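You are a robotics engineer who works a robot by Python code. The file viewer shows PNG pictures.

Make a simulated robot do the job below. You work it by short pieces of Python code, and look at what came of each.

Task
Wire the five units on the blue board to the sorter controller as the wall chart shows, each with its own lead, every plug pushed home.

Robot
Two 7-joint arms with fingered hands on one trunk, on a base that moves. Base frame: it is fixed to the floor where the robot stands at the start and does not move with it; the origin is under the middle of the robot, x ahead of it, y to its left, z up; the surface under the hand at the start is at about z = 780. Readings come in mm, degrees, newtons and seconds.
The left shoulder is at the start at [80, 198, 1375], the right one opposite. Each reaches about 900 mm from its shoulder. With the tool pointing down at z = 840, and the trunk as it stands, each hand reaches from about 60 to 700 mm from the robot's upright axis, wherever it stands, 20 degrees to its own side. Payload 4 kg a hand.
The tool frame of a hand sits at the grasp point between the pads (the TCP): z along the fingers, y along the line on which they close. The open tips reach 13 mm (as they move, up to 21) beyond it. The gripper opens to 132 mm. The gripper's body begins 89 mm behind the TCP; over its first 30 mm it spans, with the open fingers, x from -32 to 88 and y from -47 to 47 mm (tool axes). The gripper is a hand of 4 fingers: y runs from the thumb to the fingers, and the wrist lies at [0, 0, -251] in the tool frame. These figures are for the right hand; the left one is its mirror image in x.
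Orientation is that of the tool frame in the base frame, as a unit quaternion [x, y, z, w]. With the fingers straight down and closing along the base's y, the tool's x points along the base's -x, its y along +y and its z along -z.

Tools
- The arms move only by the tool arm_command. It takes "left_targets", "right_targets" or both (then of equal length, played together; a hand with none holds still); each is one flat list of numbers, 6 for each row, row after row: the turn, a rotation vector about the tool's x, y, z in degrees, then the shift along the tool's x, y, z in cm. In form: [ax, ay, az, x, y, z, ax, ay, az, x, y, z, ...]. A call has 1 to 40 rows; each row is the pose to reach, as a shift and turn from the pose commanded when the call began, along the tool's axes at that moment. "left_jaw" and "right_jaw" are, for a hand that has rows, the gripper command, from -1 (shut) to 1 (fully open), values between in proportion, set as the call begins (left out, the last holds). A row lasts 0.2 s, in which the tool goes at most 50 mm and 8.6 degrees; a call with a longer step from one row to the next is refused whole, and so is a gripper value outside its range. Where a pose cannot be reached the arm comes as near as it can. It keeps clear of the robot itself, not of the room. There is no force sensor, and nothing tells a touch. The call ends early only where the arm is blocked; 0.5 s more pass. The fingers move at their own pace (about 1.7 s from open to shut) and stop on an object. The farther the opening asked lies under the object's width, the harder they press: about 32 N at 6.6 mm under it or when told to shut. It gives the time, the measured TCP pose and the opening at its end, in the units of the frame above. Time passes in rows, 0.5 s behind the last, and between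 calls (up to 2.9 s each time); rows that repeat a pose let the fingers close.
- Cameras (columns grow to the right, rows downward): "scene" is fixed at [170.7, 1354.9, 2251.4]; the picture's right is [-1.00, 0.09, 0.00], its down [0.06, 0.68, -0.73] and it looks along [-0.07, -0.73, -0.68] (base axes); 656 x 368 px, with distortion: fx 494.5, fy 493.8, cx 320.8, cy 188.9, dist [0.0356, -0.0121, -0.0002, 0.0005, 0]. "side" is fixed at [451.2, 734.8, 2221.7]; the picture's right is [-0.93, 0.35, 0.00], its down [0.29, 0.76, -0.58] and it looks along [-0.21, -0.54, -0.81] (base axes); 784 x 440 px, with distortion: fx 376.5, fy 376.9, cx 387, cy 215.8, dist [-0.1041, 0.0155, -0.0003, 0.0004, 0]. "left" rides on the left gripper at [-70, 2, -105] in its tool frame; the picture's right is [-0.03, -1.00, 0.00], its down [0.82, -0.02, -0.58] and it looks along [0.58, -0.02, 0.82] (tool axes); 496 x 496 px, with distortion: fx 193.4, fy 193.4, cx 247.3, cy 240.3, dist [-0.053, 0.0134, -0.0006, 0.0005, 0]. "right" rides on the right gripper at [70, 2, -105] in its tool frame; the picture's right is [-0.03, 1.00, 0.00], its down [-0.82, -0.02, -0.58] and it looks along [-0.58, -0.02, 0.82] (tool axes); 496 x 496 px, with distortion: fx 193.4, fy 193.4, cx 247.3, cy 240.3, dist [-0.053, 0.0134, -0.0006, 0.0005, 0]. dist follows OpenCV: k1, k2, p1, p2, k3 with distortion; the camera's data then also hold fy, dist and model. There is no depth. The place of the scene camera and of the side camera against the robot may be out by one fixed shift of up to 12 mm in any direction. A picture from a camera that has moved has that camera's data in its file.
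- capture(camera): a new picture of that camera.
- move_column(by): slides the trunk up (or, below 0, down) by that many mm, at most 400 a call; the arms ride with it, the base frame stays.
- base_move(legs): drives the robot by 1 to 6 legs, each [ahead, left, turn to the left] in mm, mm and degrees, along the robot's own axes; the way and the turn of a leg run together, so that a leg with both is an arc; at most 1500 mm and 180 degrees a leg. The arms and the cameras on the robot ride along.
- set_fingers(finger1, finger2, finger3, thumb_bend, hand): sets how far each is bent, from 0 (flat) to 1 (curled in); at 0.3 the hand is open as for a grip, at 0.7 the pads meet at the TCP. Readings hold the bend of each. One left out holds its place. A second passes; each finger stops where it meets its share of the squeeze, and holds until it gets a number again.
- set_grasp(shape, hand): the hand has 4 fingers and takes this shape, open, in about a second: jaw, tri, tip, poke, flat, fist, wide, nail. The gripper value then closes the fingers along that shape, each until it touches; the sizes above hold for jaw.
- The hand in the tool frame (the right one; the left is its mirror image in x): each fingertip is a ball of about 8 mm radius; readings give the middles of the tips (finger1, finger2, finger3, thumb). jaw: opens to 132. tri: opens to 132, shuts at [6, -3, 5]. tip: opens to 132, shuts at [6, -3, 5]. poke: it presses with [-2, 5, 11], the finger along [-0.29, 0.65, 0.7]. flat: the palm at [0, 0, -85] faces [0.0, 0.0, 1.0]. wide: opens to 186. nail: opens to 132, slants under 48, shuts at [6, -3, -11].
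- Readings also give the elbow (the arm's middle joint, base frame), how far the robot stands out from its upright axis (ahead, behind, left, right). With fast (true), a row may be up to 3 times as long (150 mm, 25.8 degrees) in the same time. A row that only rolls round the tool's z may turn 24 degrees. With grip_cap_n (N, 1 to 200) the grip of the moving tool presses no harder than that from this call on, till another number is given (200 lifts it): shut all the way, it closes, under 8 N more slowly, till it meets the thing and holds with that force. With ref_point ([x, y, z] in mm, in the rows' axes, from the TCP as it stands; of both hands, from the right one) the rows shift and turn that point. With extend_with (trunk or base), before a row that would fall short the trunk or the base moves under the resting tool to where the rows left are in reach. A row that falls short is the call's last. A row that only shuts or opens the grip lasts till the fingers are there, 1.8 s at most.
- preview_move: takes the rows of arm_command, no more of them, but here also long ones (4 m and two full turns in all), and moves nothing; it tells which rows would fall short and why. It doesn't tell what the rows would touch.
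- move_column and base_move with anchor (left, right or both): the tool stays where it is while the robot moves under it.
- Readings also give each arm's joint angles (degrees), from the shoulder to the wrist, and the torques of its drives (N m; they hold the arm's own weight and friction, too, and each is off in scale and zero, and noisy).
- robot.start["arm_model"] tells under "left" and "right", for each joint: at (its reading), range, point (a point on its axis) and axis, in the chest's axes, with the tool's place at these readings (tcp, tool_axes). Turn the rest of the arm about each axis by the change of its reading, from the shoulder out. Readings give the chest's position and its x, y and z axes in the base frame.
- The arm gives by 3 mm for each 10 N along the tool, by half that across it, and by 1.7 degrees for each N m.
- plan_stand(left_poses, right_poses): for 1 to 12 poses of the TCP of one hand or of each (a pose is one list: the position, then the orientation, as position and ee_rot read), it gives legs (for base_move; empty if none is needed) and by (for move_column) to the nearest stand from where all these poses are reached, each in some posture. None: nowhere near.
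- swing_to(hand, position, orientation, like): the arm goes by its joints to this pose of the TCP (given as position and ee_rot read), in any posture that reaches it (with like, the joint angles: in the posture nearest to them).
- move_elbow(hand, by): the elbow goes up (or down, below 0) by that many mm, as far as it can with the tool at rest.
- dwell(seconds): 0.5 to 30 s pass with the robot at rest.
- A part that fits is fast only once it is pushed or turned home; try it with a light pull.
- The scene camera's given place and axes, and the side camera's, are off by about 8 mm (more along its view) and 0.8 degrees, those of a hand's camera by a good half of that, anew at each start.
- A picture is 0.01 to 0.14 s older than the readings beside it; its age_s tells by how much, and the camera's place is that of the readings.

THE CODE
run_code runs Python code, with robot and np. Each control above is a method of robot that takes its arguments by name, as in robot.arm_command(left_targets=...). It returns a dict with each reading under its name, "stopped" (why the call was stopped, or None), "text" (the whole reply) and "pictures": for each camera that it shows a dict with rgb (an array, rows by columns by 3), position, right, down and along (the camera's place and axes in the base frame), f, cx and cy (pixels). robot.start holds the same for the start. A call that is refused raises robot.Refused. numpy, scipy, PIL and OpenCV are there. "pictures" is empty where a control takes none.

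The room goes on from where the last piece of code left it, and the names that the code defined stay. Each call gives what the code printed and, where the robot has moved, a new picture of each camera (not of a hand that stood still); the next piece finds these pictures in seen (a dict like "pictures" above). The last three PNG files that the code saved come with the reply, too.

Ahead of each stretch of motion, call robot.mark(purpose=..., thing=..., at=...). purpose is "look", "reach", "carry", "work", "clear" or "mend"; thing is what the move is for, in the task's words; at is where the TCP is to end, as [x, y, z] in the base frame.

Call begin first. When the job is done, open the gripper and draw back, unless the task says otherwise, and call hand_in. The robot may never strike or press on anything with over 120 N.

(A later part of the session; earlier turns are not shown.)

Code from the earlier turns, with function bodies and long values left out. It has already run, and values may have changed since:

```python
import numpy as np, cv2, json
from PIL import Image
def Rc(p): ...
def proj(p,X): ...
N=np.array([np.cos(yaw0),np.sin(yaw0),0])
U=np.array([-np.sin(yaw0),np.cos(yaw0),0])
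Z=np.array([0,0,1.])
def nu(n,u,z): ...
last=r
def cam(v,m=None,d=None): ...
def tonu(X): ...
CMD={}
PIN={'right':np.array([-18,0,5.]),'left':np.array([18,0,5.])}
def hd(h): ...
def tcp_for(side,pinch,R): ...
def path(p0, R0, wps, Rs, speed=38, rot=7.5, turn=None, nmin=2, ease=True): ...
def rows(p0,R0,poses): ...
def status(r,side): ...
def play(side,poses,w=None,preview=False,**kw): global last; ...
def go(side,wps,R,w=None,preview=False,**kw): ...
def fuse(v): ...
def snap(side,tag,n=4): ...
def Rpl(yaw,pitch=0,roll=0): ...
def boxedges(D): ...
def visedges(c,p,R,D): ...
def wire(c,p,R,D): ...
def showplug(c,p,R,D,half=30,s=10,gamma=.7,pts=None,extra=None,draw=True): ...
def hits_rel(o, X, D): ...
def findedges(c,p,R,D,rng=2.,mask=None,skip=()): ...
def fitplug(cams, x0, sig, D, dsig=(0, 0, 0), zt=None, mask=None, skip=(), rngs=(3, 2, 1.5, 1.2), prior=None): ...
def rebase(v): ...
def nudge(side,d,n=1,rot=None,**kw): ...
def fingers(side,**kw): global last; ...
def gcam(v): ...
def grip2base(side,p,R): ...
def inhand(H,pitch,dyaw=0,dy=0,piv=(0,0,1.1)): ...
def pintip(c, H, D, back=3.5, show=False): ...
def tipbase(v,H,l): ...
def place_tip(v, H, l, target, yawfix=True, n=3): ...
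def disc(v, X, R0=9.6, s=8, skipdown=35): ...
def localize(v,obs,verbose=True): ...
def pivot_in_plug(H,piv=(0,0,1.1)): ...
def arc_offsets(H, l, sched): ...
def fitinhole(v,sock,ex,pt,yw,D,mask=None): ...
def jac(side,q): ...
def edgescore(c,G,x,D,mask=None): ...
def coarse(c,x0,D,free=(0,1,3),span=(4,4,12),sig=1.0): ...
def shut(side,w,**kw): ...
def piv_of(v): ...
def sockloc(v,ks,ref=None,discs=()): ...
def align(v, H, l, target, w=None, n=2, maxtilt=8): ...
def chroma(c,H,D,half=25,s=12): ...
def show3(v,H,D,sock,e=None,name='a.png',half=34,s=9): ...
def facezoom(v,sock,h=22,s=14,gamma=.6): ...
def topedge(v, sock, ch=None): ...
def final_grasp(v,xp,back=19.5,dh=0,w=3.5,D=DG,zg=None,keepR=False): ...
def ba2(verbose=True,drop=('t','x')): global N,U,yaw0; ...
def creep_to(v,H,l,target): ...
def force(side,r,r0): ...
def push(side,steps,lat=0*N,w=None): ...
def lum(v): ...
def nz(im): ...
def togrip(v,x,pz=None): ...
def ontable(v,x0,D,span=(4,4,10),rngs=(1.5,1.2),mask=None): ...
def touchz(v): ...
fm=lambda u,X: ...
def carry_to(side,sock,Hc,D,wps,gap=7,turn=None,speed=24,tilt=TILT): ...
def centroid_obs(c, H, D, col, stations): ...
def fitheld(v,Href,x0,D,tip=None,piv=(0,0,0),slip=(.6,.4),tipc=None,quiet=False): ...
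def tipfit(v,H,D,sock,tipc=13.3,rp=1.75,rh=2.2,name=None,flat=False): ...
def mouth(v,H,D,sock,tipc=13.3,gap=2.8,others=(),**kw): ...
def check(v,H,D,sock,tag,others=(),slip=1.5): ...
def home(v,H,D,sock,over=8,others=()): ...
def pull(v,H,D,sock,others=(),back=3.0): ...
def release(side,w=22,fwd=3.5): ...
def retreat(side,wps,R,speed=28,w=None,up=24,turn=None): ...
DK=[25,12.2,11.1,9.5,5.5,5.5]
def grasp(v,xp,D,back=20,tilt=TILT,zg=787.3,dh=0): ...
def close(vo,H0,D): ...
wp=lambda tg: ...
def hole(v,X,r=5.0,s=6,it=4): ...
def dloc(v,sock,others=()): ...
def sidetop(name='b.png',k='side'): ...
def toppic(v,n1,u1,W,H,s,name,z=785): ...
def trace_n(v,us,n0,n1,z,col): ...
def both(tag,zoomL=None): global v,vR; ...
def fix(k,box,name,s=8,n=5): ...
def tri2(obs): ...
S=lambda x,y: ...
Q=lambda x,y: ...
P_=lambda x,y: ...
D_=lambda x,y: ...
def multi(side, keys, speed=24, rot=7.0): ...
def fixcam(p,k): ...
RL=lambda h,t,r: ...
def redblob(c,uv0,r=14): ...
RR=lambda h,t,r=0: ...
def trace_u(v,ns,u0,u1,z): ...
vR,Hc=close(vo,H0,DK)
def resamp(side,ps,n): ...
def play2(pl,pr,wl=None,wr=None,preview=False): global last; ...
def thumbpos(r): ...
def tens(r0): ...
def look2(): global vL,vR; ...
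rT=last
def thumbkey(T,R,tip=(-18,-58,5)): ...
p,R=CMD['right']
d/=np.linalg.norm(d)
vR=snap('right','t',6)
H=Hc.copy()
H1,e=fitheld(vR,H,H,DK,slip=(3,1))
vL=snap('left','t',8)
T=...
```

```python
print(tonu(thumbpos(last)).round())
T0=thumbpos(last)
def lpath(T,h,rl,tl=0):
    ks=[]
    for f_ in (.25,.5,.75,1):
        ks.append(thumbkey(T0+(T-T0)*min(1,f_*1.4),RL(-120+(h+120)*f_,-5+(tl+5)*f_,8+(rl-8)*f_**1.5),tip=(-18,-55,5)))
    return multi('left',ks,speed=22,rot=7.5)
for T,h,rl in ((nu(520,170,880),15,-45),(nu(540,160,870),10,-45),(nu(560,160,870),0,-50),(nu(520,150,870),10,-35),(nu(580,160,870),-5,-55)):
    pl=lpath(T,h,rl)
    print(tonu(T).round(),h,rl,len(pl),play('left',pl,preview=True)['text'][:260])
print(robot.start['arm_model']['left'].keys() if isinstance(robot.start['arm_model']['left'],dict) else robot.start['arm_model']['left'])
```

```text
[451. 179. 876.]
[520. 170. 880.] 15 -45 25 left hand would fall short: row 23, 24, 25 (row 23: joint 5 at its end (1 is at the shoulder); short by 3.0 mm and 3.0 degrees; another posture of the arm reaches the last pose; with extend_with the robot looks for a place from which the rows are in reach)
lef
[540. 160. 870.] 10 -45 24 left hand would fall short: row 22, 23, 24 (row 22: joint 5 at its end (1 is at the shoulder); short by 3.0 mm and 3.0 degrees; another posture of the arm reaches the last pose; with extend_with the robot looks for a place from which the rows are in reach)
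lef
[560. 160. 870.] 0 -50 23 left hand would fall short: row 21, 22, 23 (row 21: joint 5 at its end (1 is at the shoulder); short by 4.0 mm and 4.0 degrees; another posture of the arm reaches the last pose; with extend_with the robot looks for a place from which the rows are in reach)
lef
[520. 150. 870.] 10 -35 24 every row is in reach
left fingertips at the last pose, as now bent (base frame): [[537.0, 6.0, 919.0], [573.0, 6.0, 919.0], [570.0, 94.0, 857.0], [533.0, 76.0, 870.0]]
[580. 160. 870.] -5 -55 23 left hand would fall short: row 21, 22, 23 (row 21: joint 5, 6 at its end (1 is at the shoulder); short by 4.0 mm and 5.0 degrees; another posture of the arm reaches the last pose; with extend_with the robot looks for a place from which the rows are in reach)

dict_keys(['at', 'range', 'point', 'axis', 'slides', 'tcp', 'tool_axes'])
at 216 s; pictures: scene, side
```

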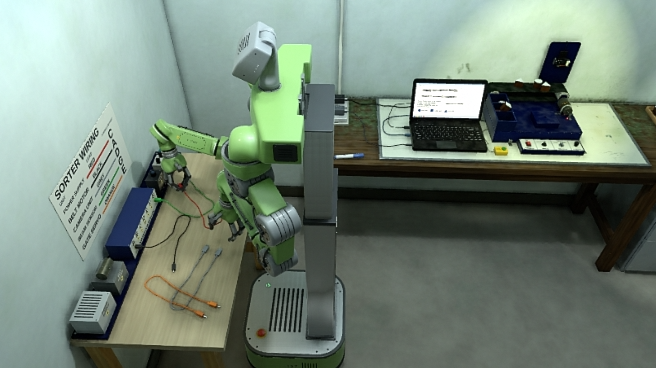

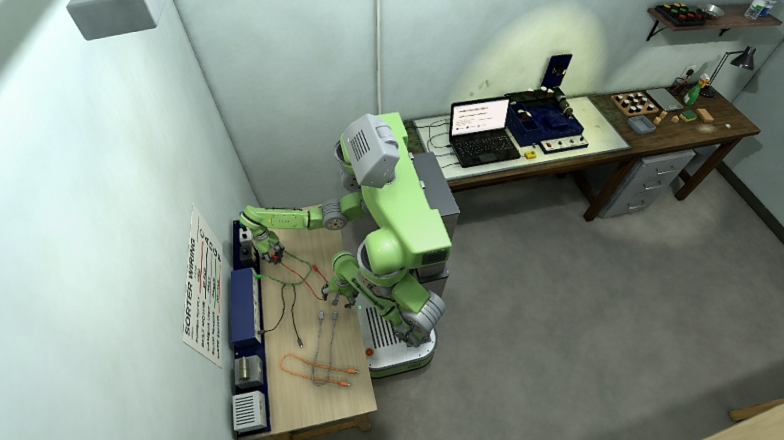

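```python
pl=lpath(nu(520,165,868),10,-35)
pr=multi('right',[(nu(625,-65,843),RR(-58,-13)),(nu(592,-95,838),RR(-73,-18))],speed=10)
pv=play2(pl,pr,preview=True)['text'];print(pv[:200])
n=max(len(pl),len(pr));a=resamp('left',pl,n);b=resamp('right',pr,n)
print([int(np.linalg.norm(p+R@np.array([-18,-55,5])-q-Q_@PIN['right'])) for (p,R),(q,Q_) in zip(a,b)])
if pv.startswith('every'):
    robot.mark(purpose='mend',thing='red lead cord: pull it off the left thumb',at=pl[-1][0].tolist())
    play2(pl,pr);tens(last)
    vL=snap('left','t',2);Image.fromarray(cv2.resize(cam(vL)['rgb'],None,fx=2,fy=2,interpolation=cv2.INTER_CUBIC)).save('b.png')
    fix('scene',(130,150,260,275),'a.png',s=8,n=2)
```

```text
every row is in reach
left fingertips at the last pose, as now bent (base frame): [[539.0, 21.0, 917.0], [575.0, 21.0, 917.0], [572.0, 108.0, 855.0], [536.0, 91.0, 868.0]]
right fingertips at the last
[311, 308, 305, 300, 295, 290, 286, 283, 279, 277, 275, 273, 271, 270, 269, 269, 269, 269, 270, 271, 271, 271, 271, 271]
t=225.3 stop=None left pinch nu=[561.96 124.38 898.32] head=2.06 zax=[ 0.0985 -0.5638 -0.82  ] w=71.1 meas-cmd=[-1.32 -2.45 -1.24] rot=[ 0.1  -0.06 -0.19]
  tips [[-18.0, 32.0, 6.1], [18.4, 32.9, 5.0], [18.2, -74.0, 5.9], [-19.1, -53.4, 4.6]] bend [0.55, 0.55, 0.29, 0.43]
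  q [-10.4, -18.3, 27.1, 119.1, 158.9, 142.9, 71.3] tau [-0.46, 4.87, 7.96, 5.38, 0.34, 0.28, 0.03] chest z 1269.9
t=225.3 stop=None right pinch nu=[590.52 -93.75 837.89] head=-80.78 zax=[-0.0903  0.3017 -0.9491] w=0.0 meas-cmd=[-1.46  1.19 -0.02] rot=[ 0.37  0.02 -0.07]
  tips [[17.9, 5.3, 5.6], [-17.3, 9.2, 5.0], [-18.2, -11.9, 4.1], [19.8, -3.0, 4.5]] bend [0.71, 0.7, 0.68, 0.7]
  q [12.1, -27.0, 69.1, 67.4, 127.0, 160.6, 87.5] tau [-1.14, 7.27, 11.59, 6.9, 0.13, 0.17, 0.09] chest z 1269.9
dist 267.0 dir [ 0.27 -0.96 -0.11] FR [0. 0. 0.] FL [0. 0. 0.]
at 227 s; pictures: scene, right, left, side, b.png, a.png
```

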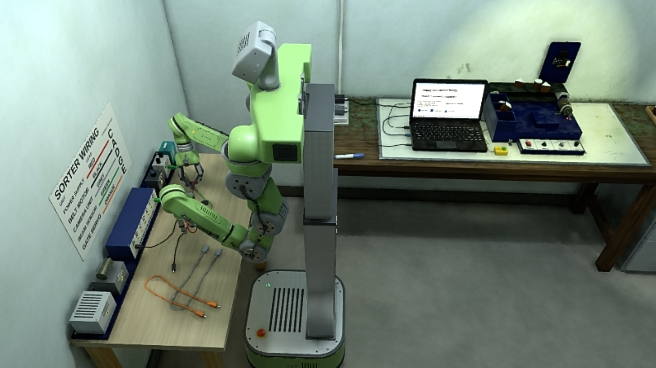

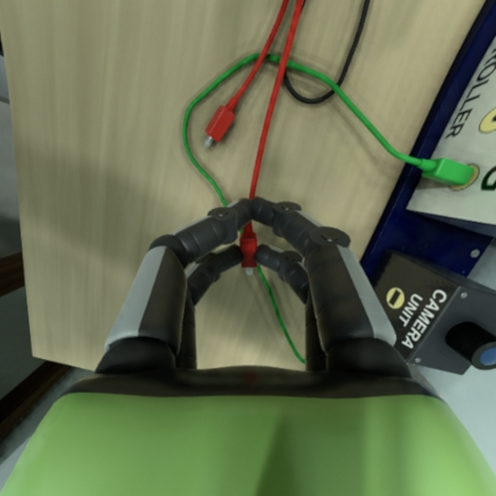

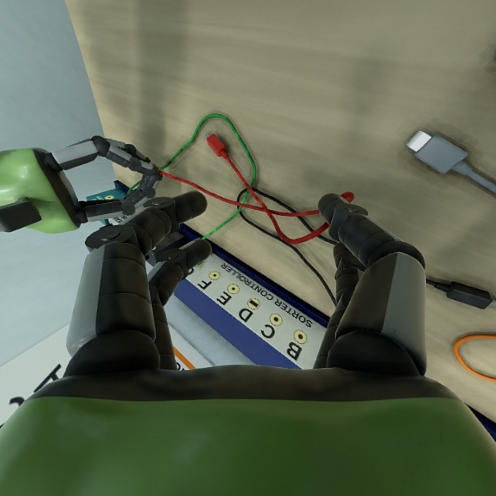

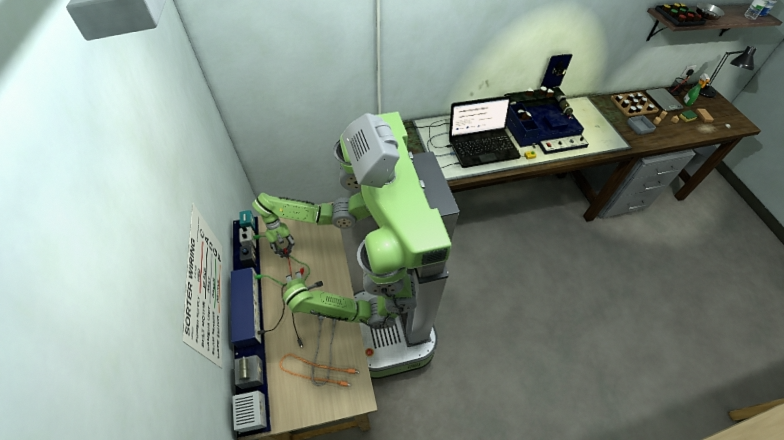

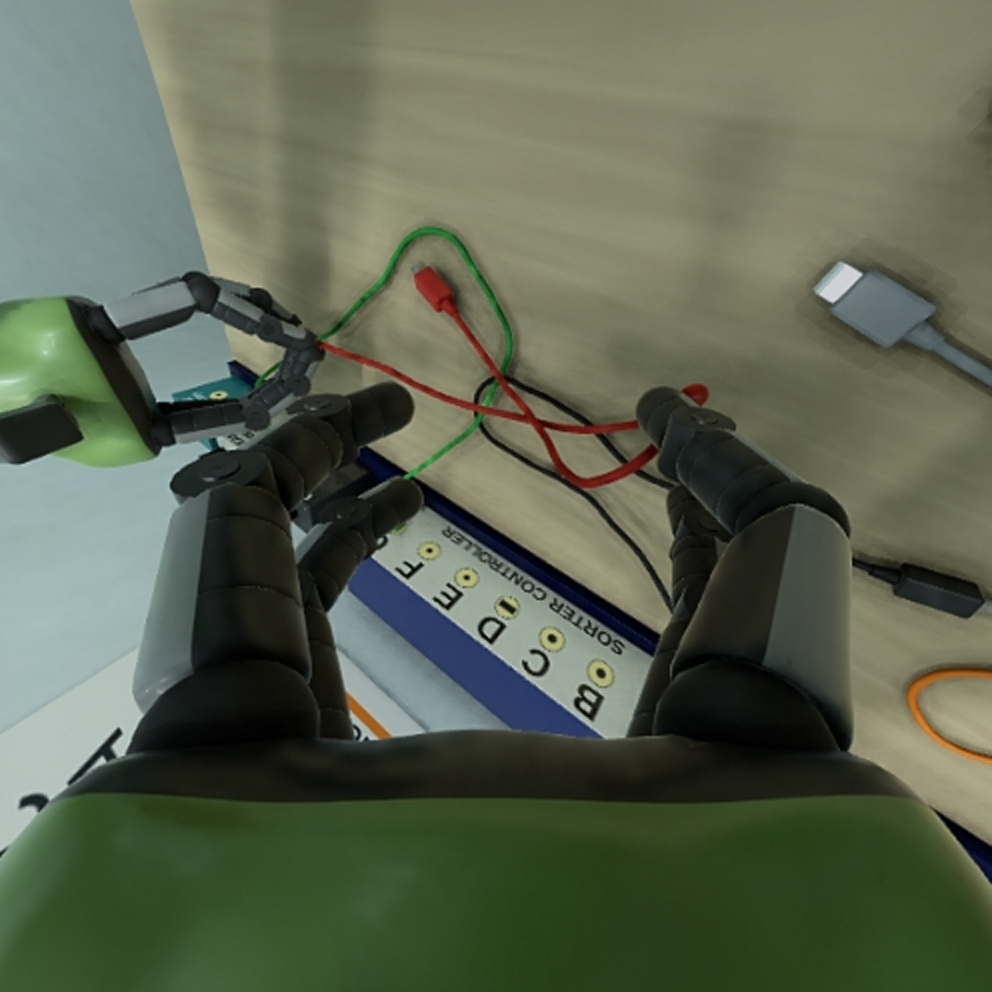

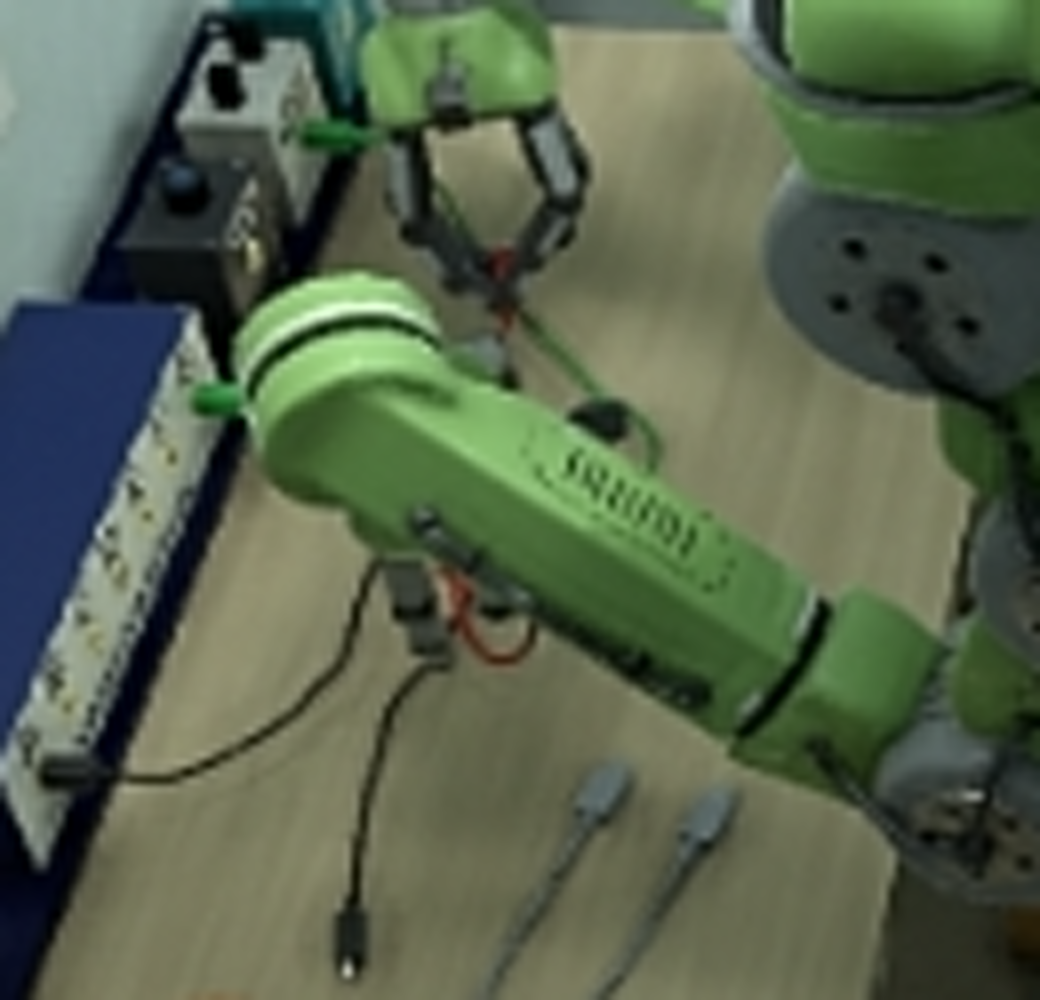

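```python
fingers('left',thumb_bend=.6,finger1=.42,finger2=.42);rT=last;tens(rT)
p,R=CMD['right'];q,Q_=CMD['left'];g=p+R@PIN['right'];t=thumbpos(last);D0=np.linalg.norm(g-t);d=(g-t)/D0
dr=np.array([d[0],d[1],0]);dr/=np.linalg.norm(dr);need=312-D0
pr=path(p,R,[p+dr*(need-22)*1.02],R,speed=20);pl=path(q,Q_,[q-dr*22],Q_,speed=20)
pv=play2(pl,pr,preview=True)['text'];print(pv[:100],tonu(pr[-1][0]))
if pv.startswith('every'):
    play2(pl,pr);tens(rT)
    vL=snap('left','t',2);Image.fromarray(cv2.resize(cam(vL)['rgb'][100:320,40:380],None,fx=4,fy=4,interpolation=cv2.INTER_CUBIC)).save('b.png')
```

```text
t=231.7 stop=None left pinch nu=[562.06 124.44 898.35] head=2.21 zax=[ 0.101  -0.5634 -0.82  ] w=63.0 meas-cmd=[-1.22 -2.43 -1.24] rot=[ 0.11 -0.13 -0.04]
  tips [[-18.5, 53.2, 4.3], [18.3, 53.9, 6.0], [18.2, -74.0, 5.9], [-19.4, -24.9, 4.0]] bend [0.42, 0.42, 0.29, 0.6]
  q [-10.4, -18.3, 27.1, 119.1, 158.9, 142.9, 71.3] tau [-0.58, 4.71, 8.02, 5.45, 0.35, 0.33, 0.04] chest z 1269.9
dist 246.9 dir [ 0.28 -0.94 -0.19] FR [0. 0. 0.] FL [0. 0. 0.]
every row is in reach
left fingertips at the last pose, as now bent (base frame): [[536.0, 24.0, 929 [ 599.66071682 -120.66238051  848.31758848]
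t=233.2 stop=None left pinch nu=[555.53 145.04 899.25] head=2.21 zax=[ 0.1013 -0.5654 -0.8186] w=62.6 meas-cmd=[-1.42 -2.89 -0.34] rot=[-0.03 -0.15 -0.04]
  tips [[-18.5, 53.2, 4.3], [18.3, 53.9, 6.0], [18.2, -74.0, 5.9], [-19.4, -24.9, 4.0]] bend [0.42, 0.42, 0.29, 0.6]
  q [-6.1, -19.0, 25.5, 121.7, 156.7, 147.8, 64.7] tau [-0.91, 4.92, 7.85, 5.16, 0.22, 0.43, 0.06] chest z 1270.0
t=233.2 stop=None right pinch nu=[ 604.77 -135.66  838.4 ] head=-80.86 zax=[-0.0913  0.3072 -0.9473] w=0.0 meas-cmd=[ 0.62 -0.22  0.58] rot=[ 0.69  0.1  -0.14]
  tips [[17.9, 5.3, 5.6], [-17.3, 9.2, 5.0], [-18.2, -11.9, 4.1], [19.8, -3.0, 4.5]] bend [0.71, 0.7, 0.68, 0.7]
  q [17.7, -24.5, 74.7, 55.9, 130.2, 155.8, 85.1] tau [-0.97, 8.22, 12.36, 7.12, 0.0, 0.14, 0.04] chest z 1270.0
dist 311.8 dir [ 0.29 -0.95 -0.15] FR [-0.7 -1.   2.1] FL [-0.1 -0.1 -0.6]
at 234 s; pictures: scene, right, left, side, b.png
```

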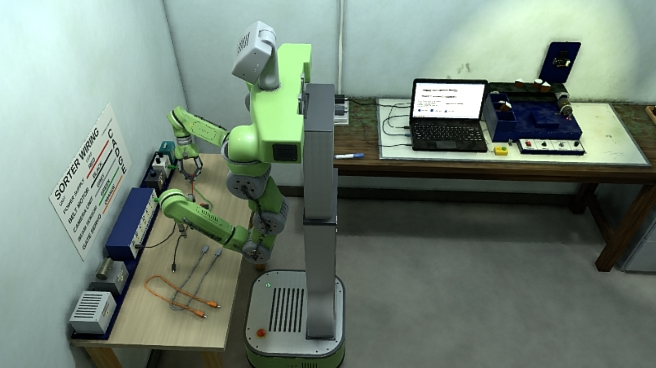

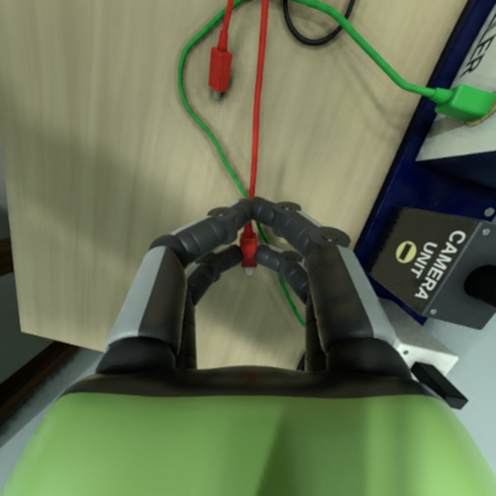

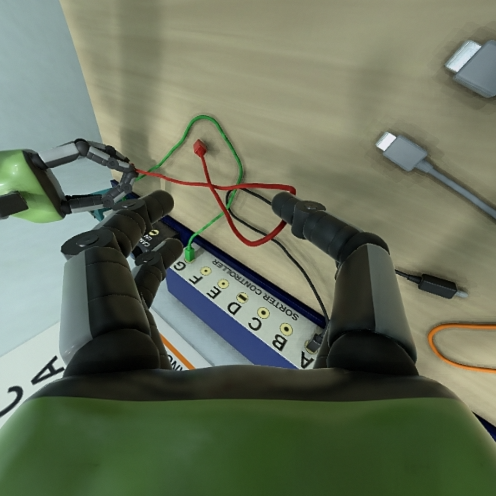

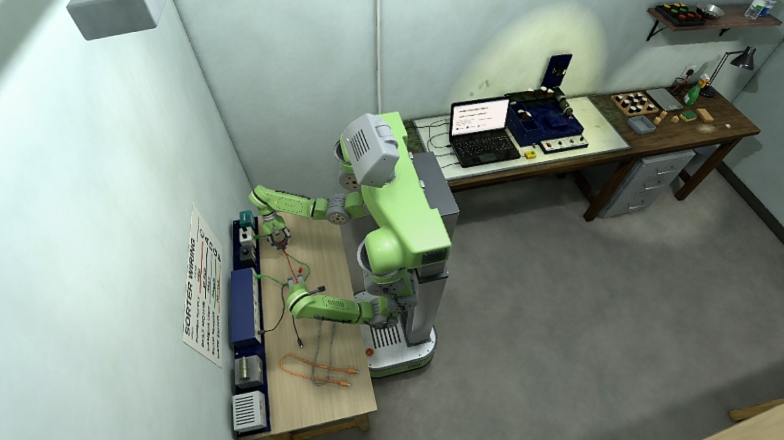

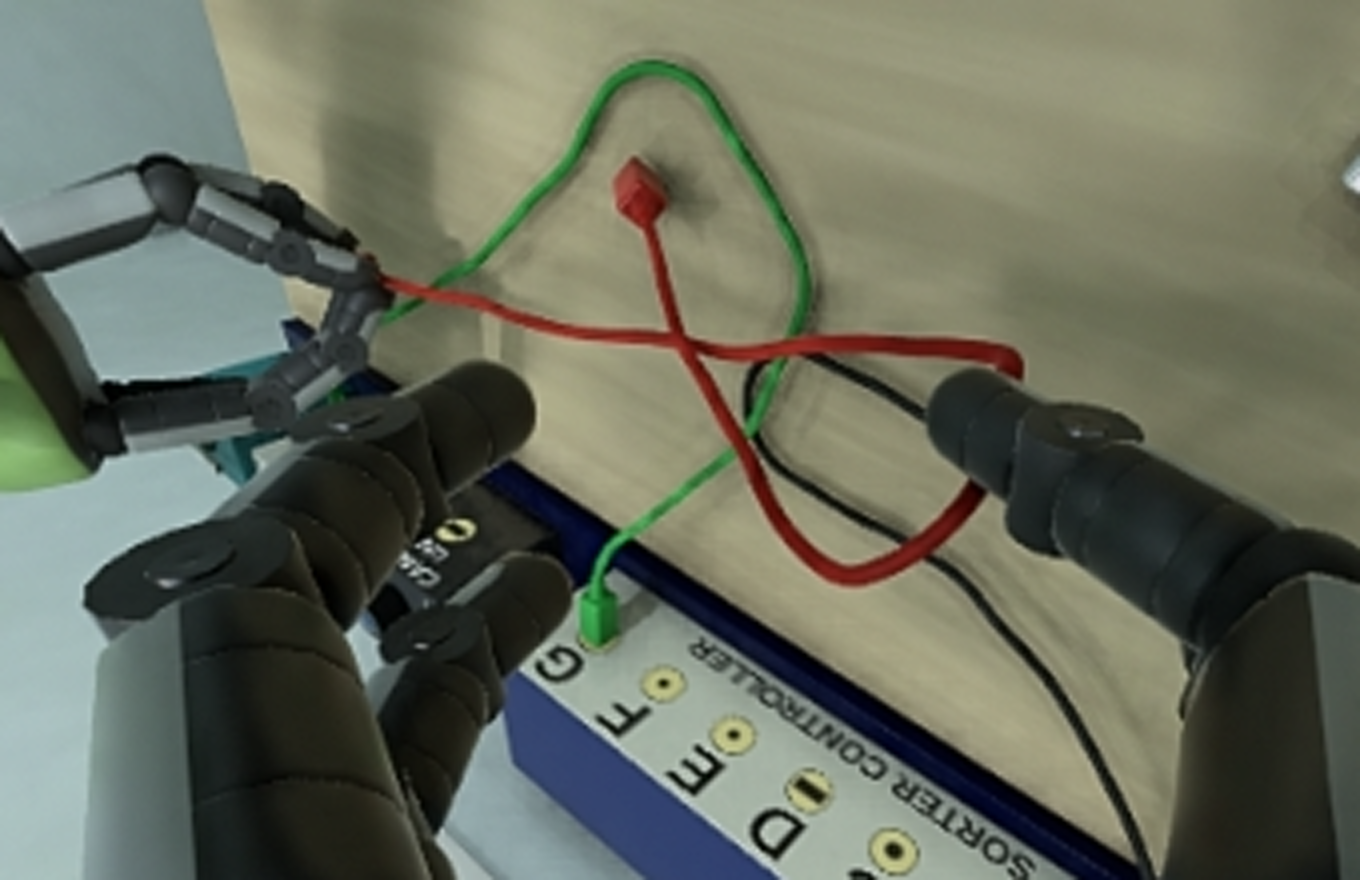

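```python
rT=last
p,R=CMD['right'];g=p+R@PIN['right'];t=thumbpos(last);d=(g-t)/np.linalg.norm(g-t)
play('right',[(p+d*k,R) for k in (8,20,32,40)]);tens(rT)
F=np.linalg.norm(force('right',last,rT));print(F,last['left_fingertips'])
if F>3.5:
    play('right',[(p+d*k,R) for k in (24,10)]);tens(rT)
vL=snap('left','t',2);Image.fromarray(cv2.resize(cam(vL)['rgb'][100:320,40:380],None,fx=4,fy=4,interpolation=cv2.INTER_CUBIC)).save('b.png')
vR=snap('right','t',2);Image.fromarray(cv2.resize(cam(vR)['rgb'][180:300,190:310],None,fx=7,fy=7,interpolation=cv2.INTER_CUBIC)).save('c.png')
```

```text
t=238.8 stop=None right pinch nu=[ 613.15 -167.63  831.46] head=-80.79 zax=[-0.096   0.3144 -0.9444] w=0.0 meas-cmd=[-2.42  5.56 -0.1 ] rot=[ 1.14  0.35 -0.04]
  tips [[17.9, 5.3, 5.6], [-17.4, 10.1, 4.3], [-18.2, -11.9, 4.1], [19.8, -3.0, 4.5]] bend [0.71, 0.7, 0.68, 0.7]
  q [22.0, -19.5, 74.4, 48.1, 133.1, 151.8, 83.5] tau [3.76, 12.63, 13.82, 8.19, -2.78, -3.13, 0.09] chest z 1271.8
dist 333.9 dir [ 0.28 -0.94 -0.18] FR [  5.7 -13.8  -3.1] FL [-4.1 13.1  1.6]
15.249262277238202 [[-18.5, 53.2, 4.3], [18.3, 53.9, 6.0], [18.2, -74.0, 5.9], [-18.5, -14.2, 3.6]]
t=239.9 stop=None right pinch nu=[ 608.44 -144.6   837.19] head=-80.78 zax=[-0.0903  0.3017 -0.9491] w=0.0 meas-cmd=[1.39 0.35 0.81] rot=[ 0.37  0.02 -0.07]
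  tips [[17.9, 5.3, 5.6], [-18.0, 8.4, 4.3], [-18.2, -11.9, 4.1], [19.8, -3.0, 4.5]] bend [0.71, 0.7, 0.68, 0.7]
  q [18.6, -23.8, 75.5, 53.1, 132.6, 152.4, 86.6] tau [-0.56, 9.14, 11.83, 6.67, 0.19, 0.26, 0.05] chest z 1271.6
dist 321.3 dir [ 0.29 -0.95 -0.15] FR [ 0.8  0.7 -0.8] FL [ 0.  -0.4 -0.1]
at 240 s; pictures: scene, right, side, b.png, c.png
```

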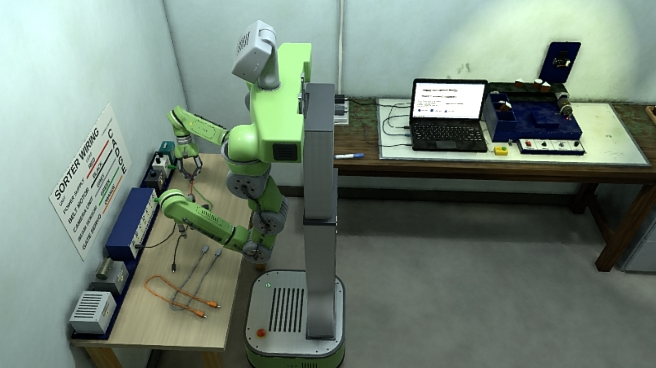

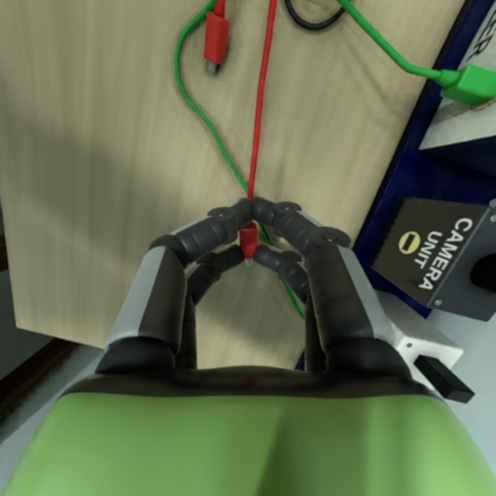

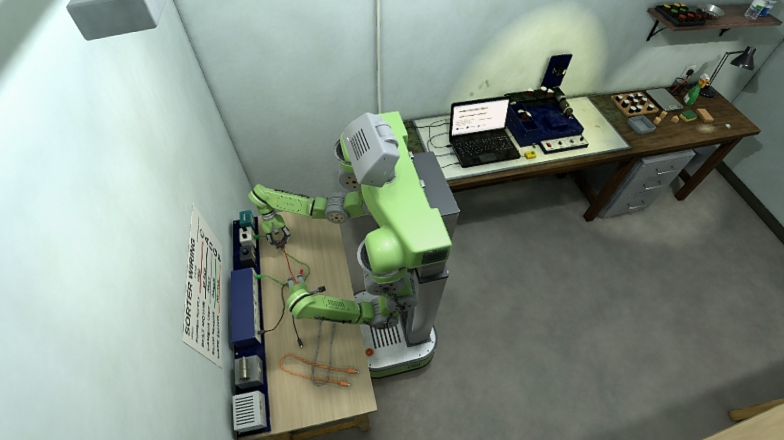

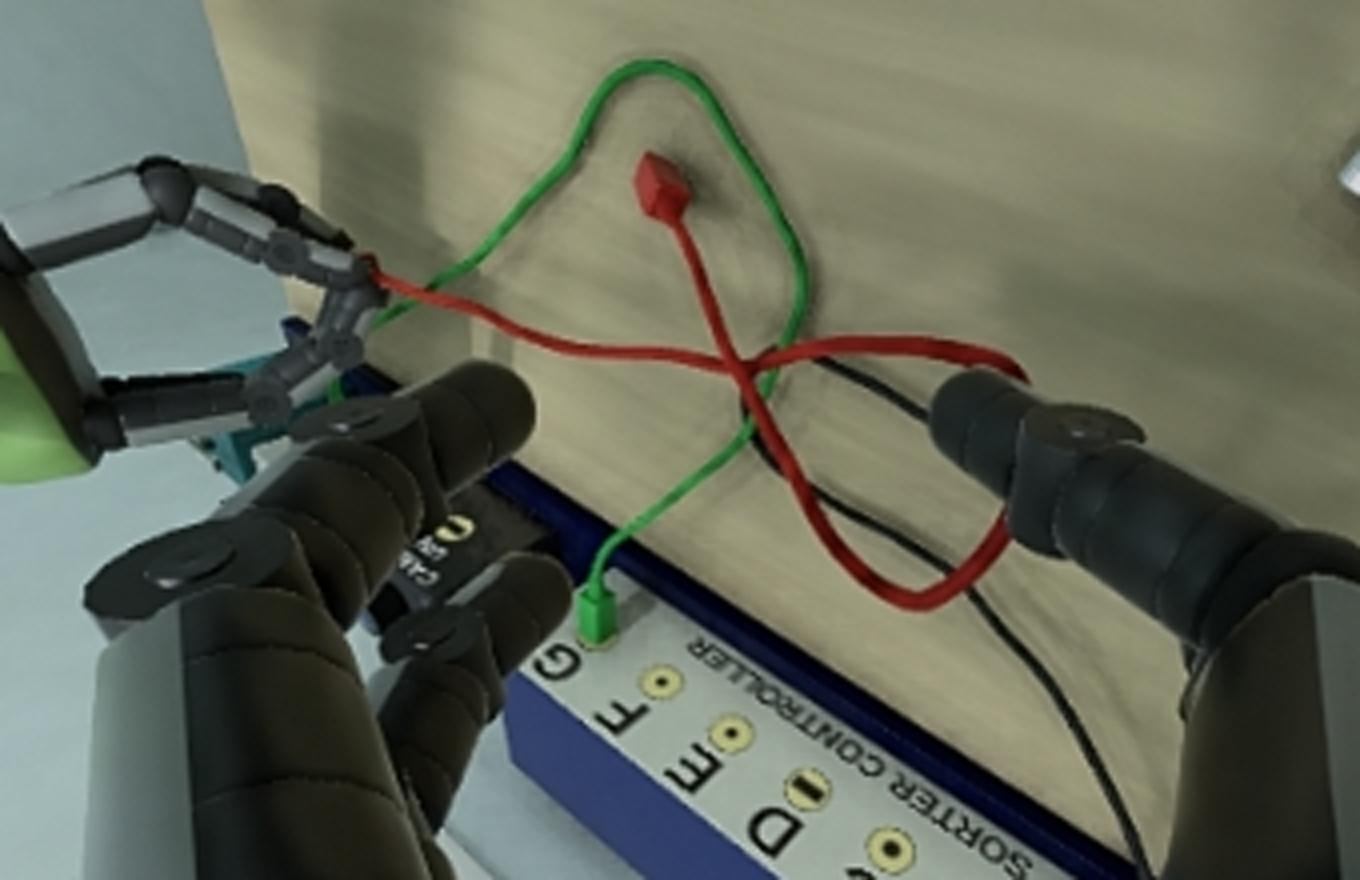

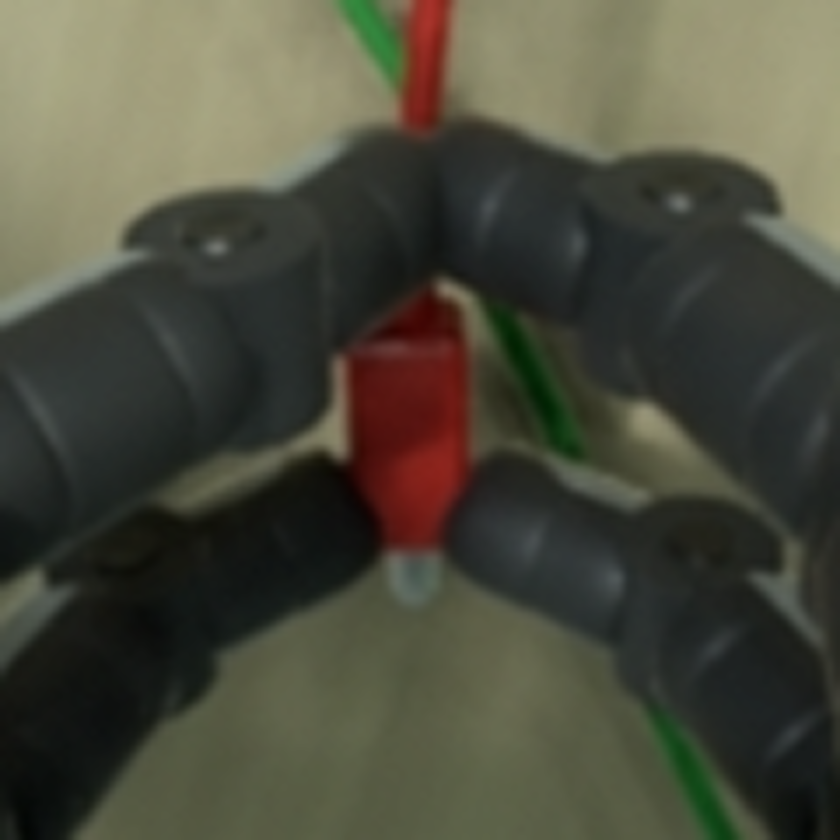

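```python
vL=snap('left','t',8);Image.fromarray(cv2.resize(cam(vL)['rgb'][165:265,240:340],None,fx=10,fy=10,interpolation=cv2.INTER_CUBIC)).save('b.png')
Tn=nu(515,150,850)
pl=multi('left',[thumbkey(Tn,RL(6,0,-28),tip=(-19,-25,4))],speed=12)
pr=multi('right',[(nu(555,-138,825),RR(-83,-13)),(nu(545,-148,800),RR(-84,-11)),(nu(545,-148,788.5),RR(-84,-11))],speed=14)
pv=play2(pl,pr,preview=True)['text'];print(pv[:100])
n=max(len(pl),len(pr));a=resamp('left',pl,n);b=resamp('right',pr,n)
print([int(np.linalg.norm(p+R@np.array([-19,-25,4])-q-Q_@PIN['right'])) for (p,R),(q,Q_) in zip(a,b)])
if pv.startswith('every'):
    robot.mark(purpose='mend',thing='red lead plug: set it down to grip it anew',at=pr[-1][0].tolist())
    play2(pl,pr)
    vR=snap('right','t',2);Image.fromarray(cv2.resize(cam(vR)['rgb'][100:320,140:360],None,fx=4,fy=4,interpolation=cv2.INTER_CUBIC)).save('c.png')
```

```text
every row is in reach
left fingertips at the last pose, as now bent (base frame): [[528.0, 8.0, 885.
[321, 316, 310, 305, 301, 301, 304, 306, 305]
t=242.1 stop=None left pinch nu=[552.28 129.66 859.43] head=-2.08 zax=[ 0.0484 -0.4633 -0.8849] w=63.0 meas-cmd=[-1.88 -1.7  -1.47] rot=[ 0.25 -0.14 -0.34]
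  tips [[-18.5, 53.2, 4.3], [18.3, 53.9, 6.0], [18.2, -74.0, 5.9], [-19.1, -24.0, 4.9]] bend [0.42, 0.42, 0.29, 0.6]
  q [-14.1, -16.4, 22.1, 117.8, 151.1, 144.0, 65.5] tau [-0.74, 4.58, 7.78, 5.94, 0.28, 0.35, 0.01] chest z 1271.6
t=242.1 stop=None right pinch nu=[ 545.37 -148.31  790.5 ] head=-91.71 zax=[-0.0205  0.1932 -0.9809] w=0.0 meas-cmd=[ 0.37 -0.34  2.06] rot=[0.2  0.03 0.04]
  tips [[17.9, 5.3, 5.6], [-18.0, 8.4, 4.3], [-18.2, -11.9, 4.1], [19.8, -3.0, 4.5]] bend [0.71, 0.7, 0.68, 0.7]
  q [18.7, -38.5, 66.1, 76.0, 138.4, 137.8, 106.3] tau [-1.44, 4.02, 9.91, 6.74, -0.04, 0.0, 0.12] chest z 1271.6
at 242 s; pictures: scene, right, left, side, b.png, c.png
```

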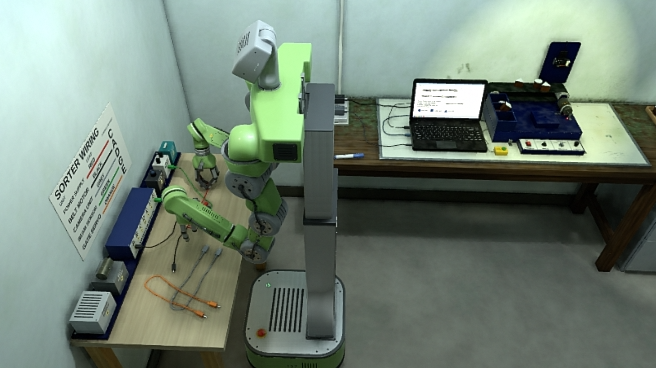

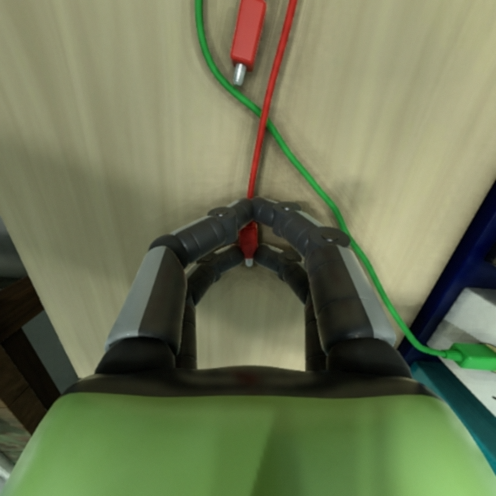

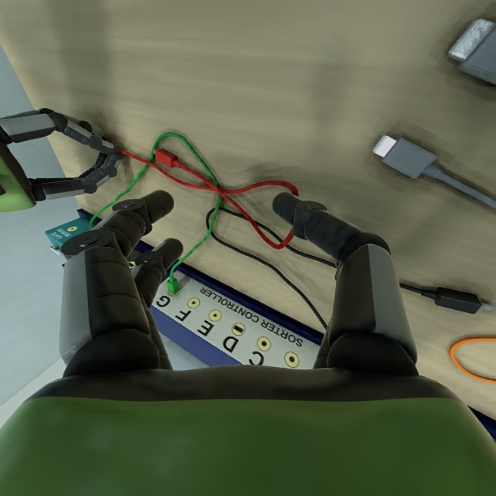

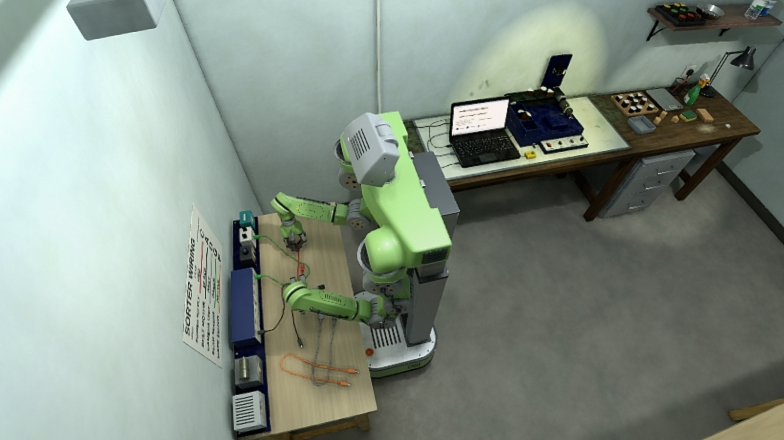

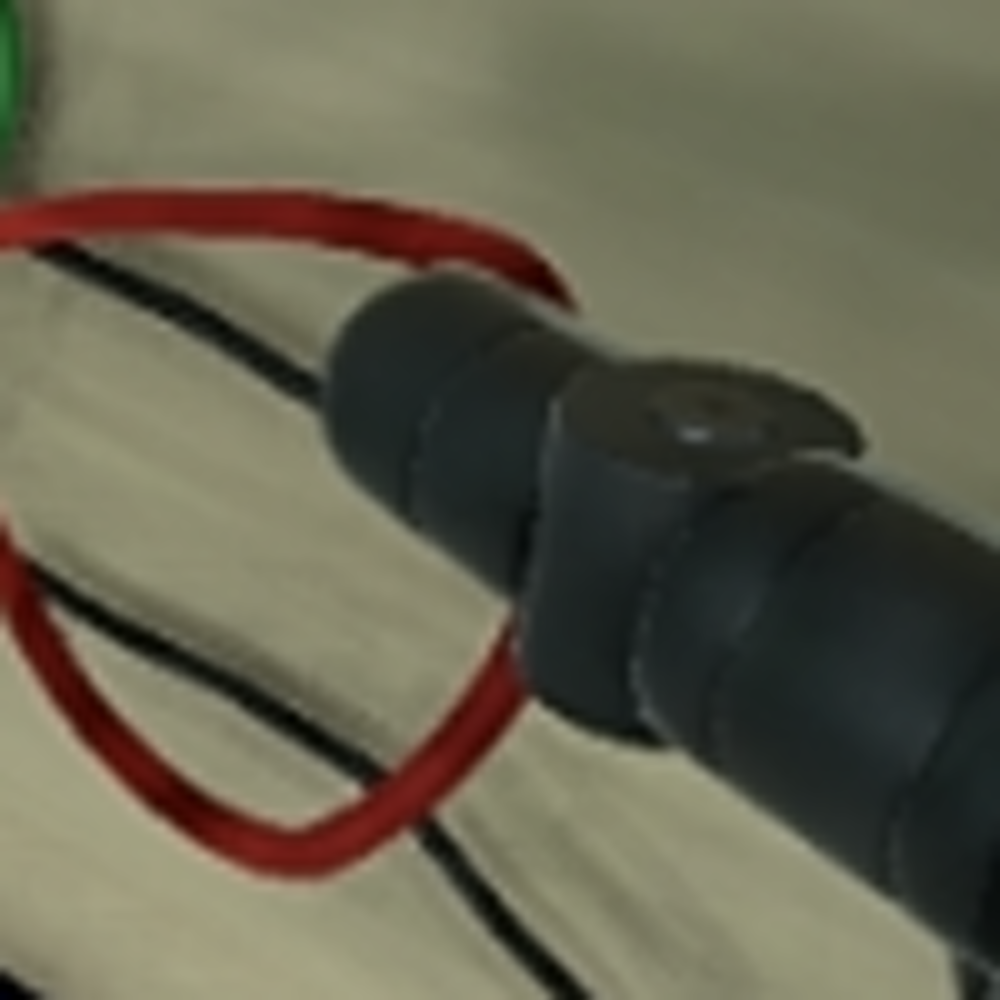

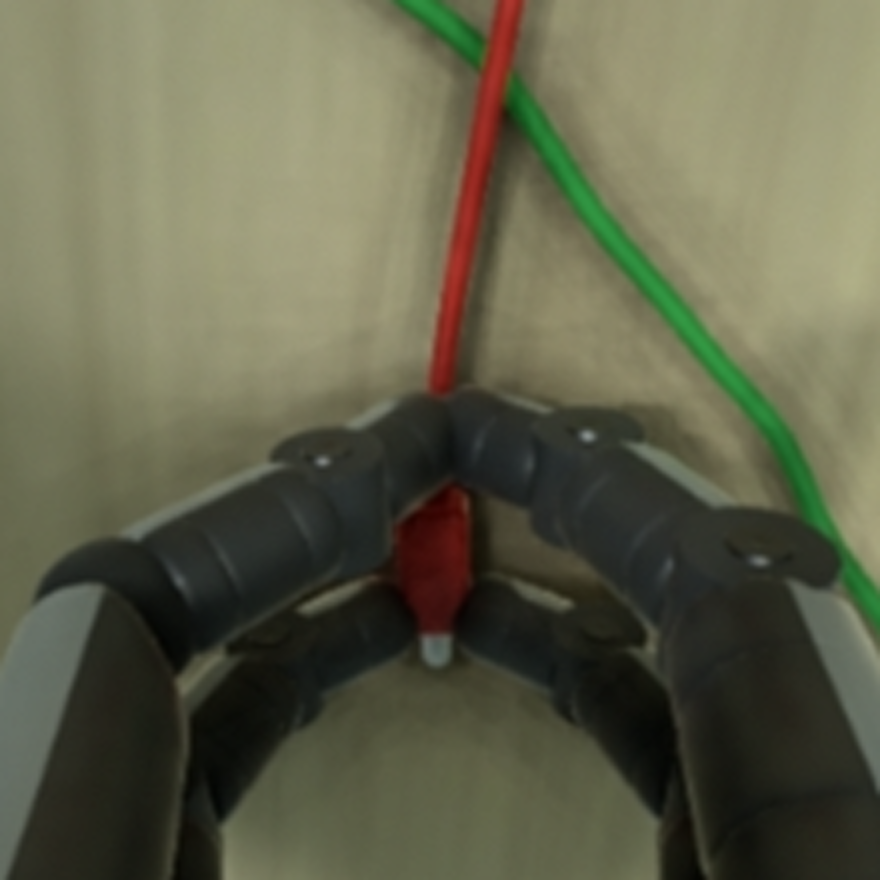

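```python
vL=snap('left','t',10);Image.fromarray(cv2.resize(cam(vL)['rgb'][165:265,240:340],None,fx=10,fy=10,interpolation=cv2.INTER_CUBIC)).save('b.png')
sd=fixcam(fix('side',(265,265,345,335),'a.png',s=13,n=10),'side')
sc=fixcam(fix('scene',(160,200,220,260),'c.png',s=16,n=10),'scene')
t=thumbpos(last);print(proj(sd,t),proj(sc,t),proj(cam(vL),t))
```

```text
[307.91338866 296.44048779] [197.68692918 224.76536558] [284.47253423 203.63335472]
at 242 s; pictures: b.png, a.png, c.png
```

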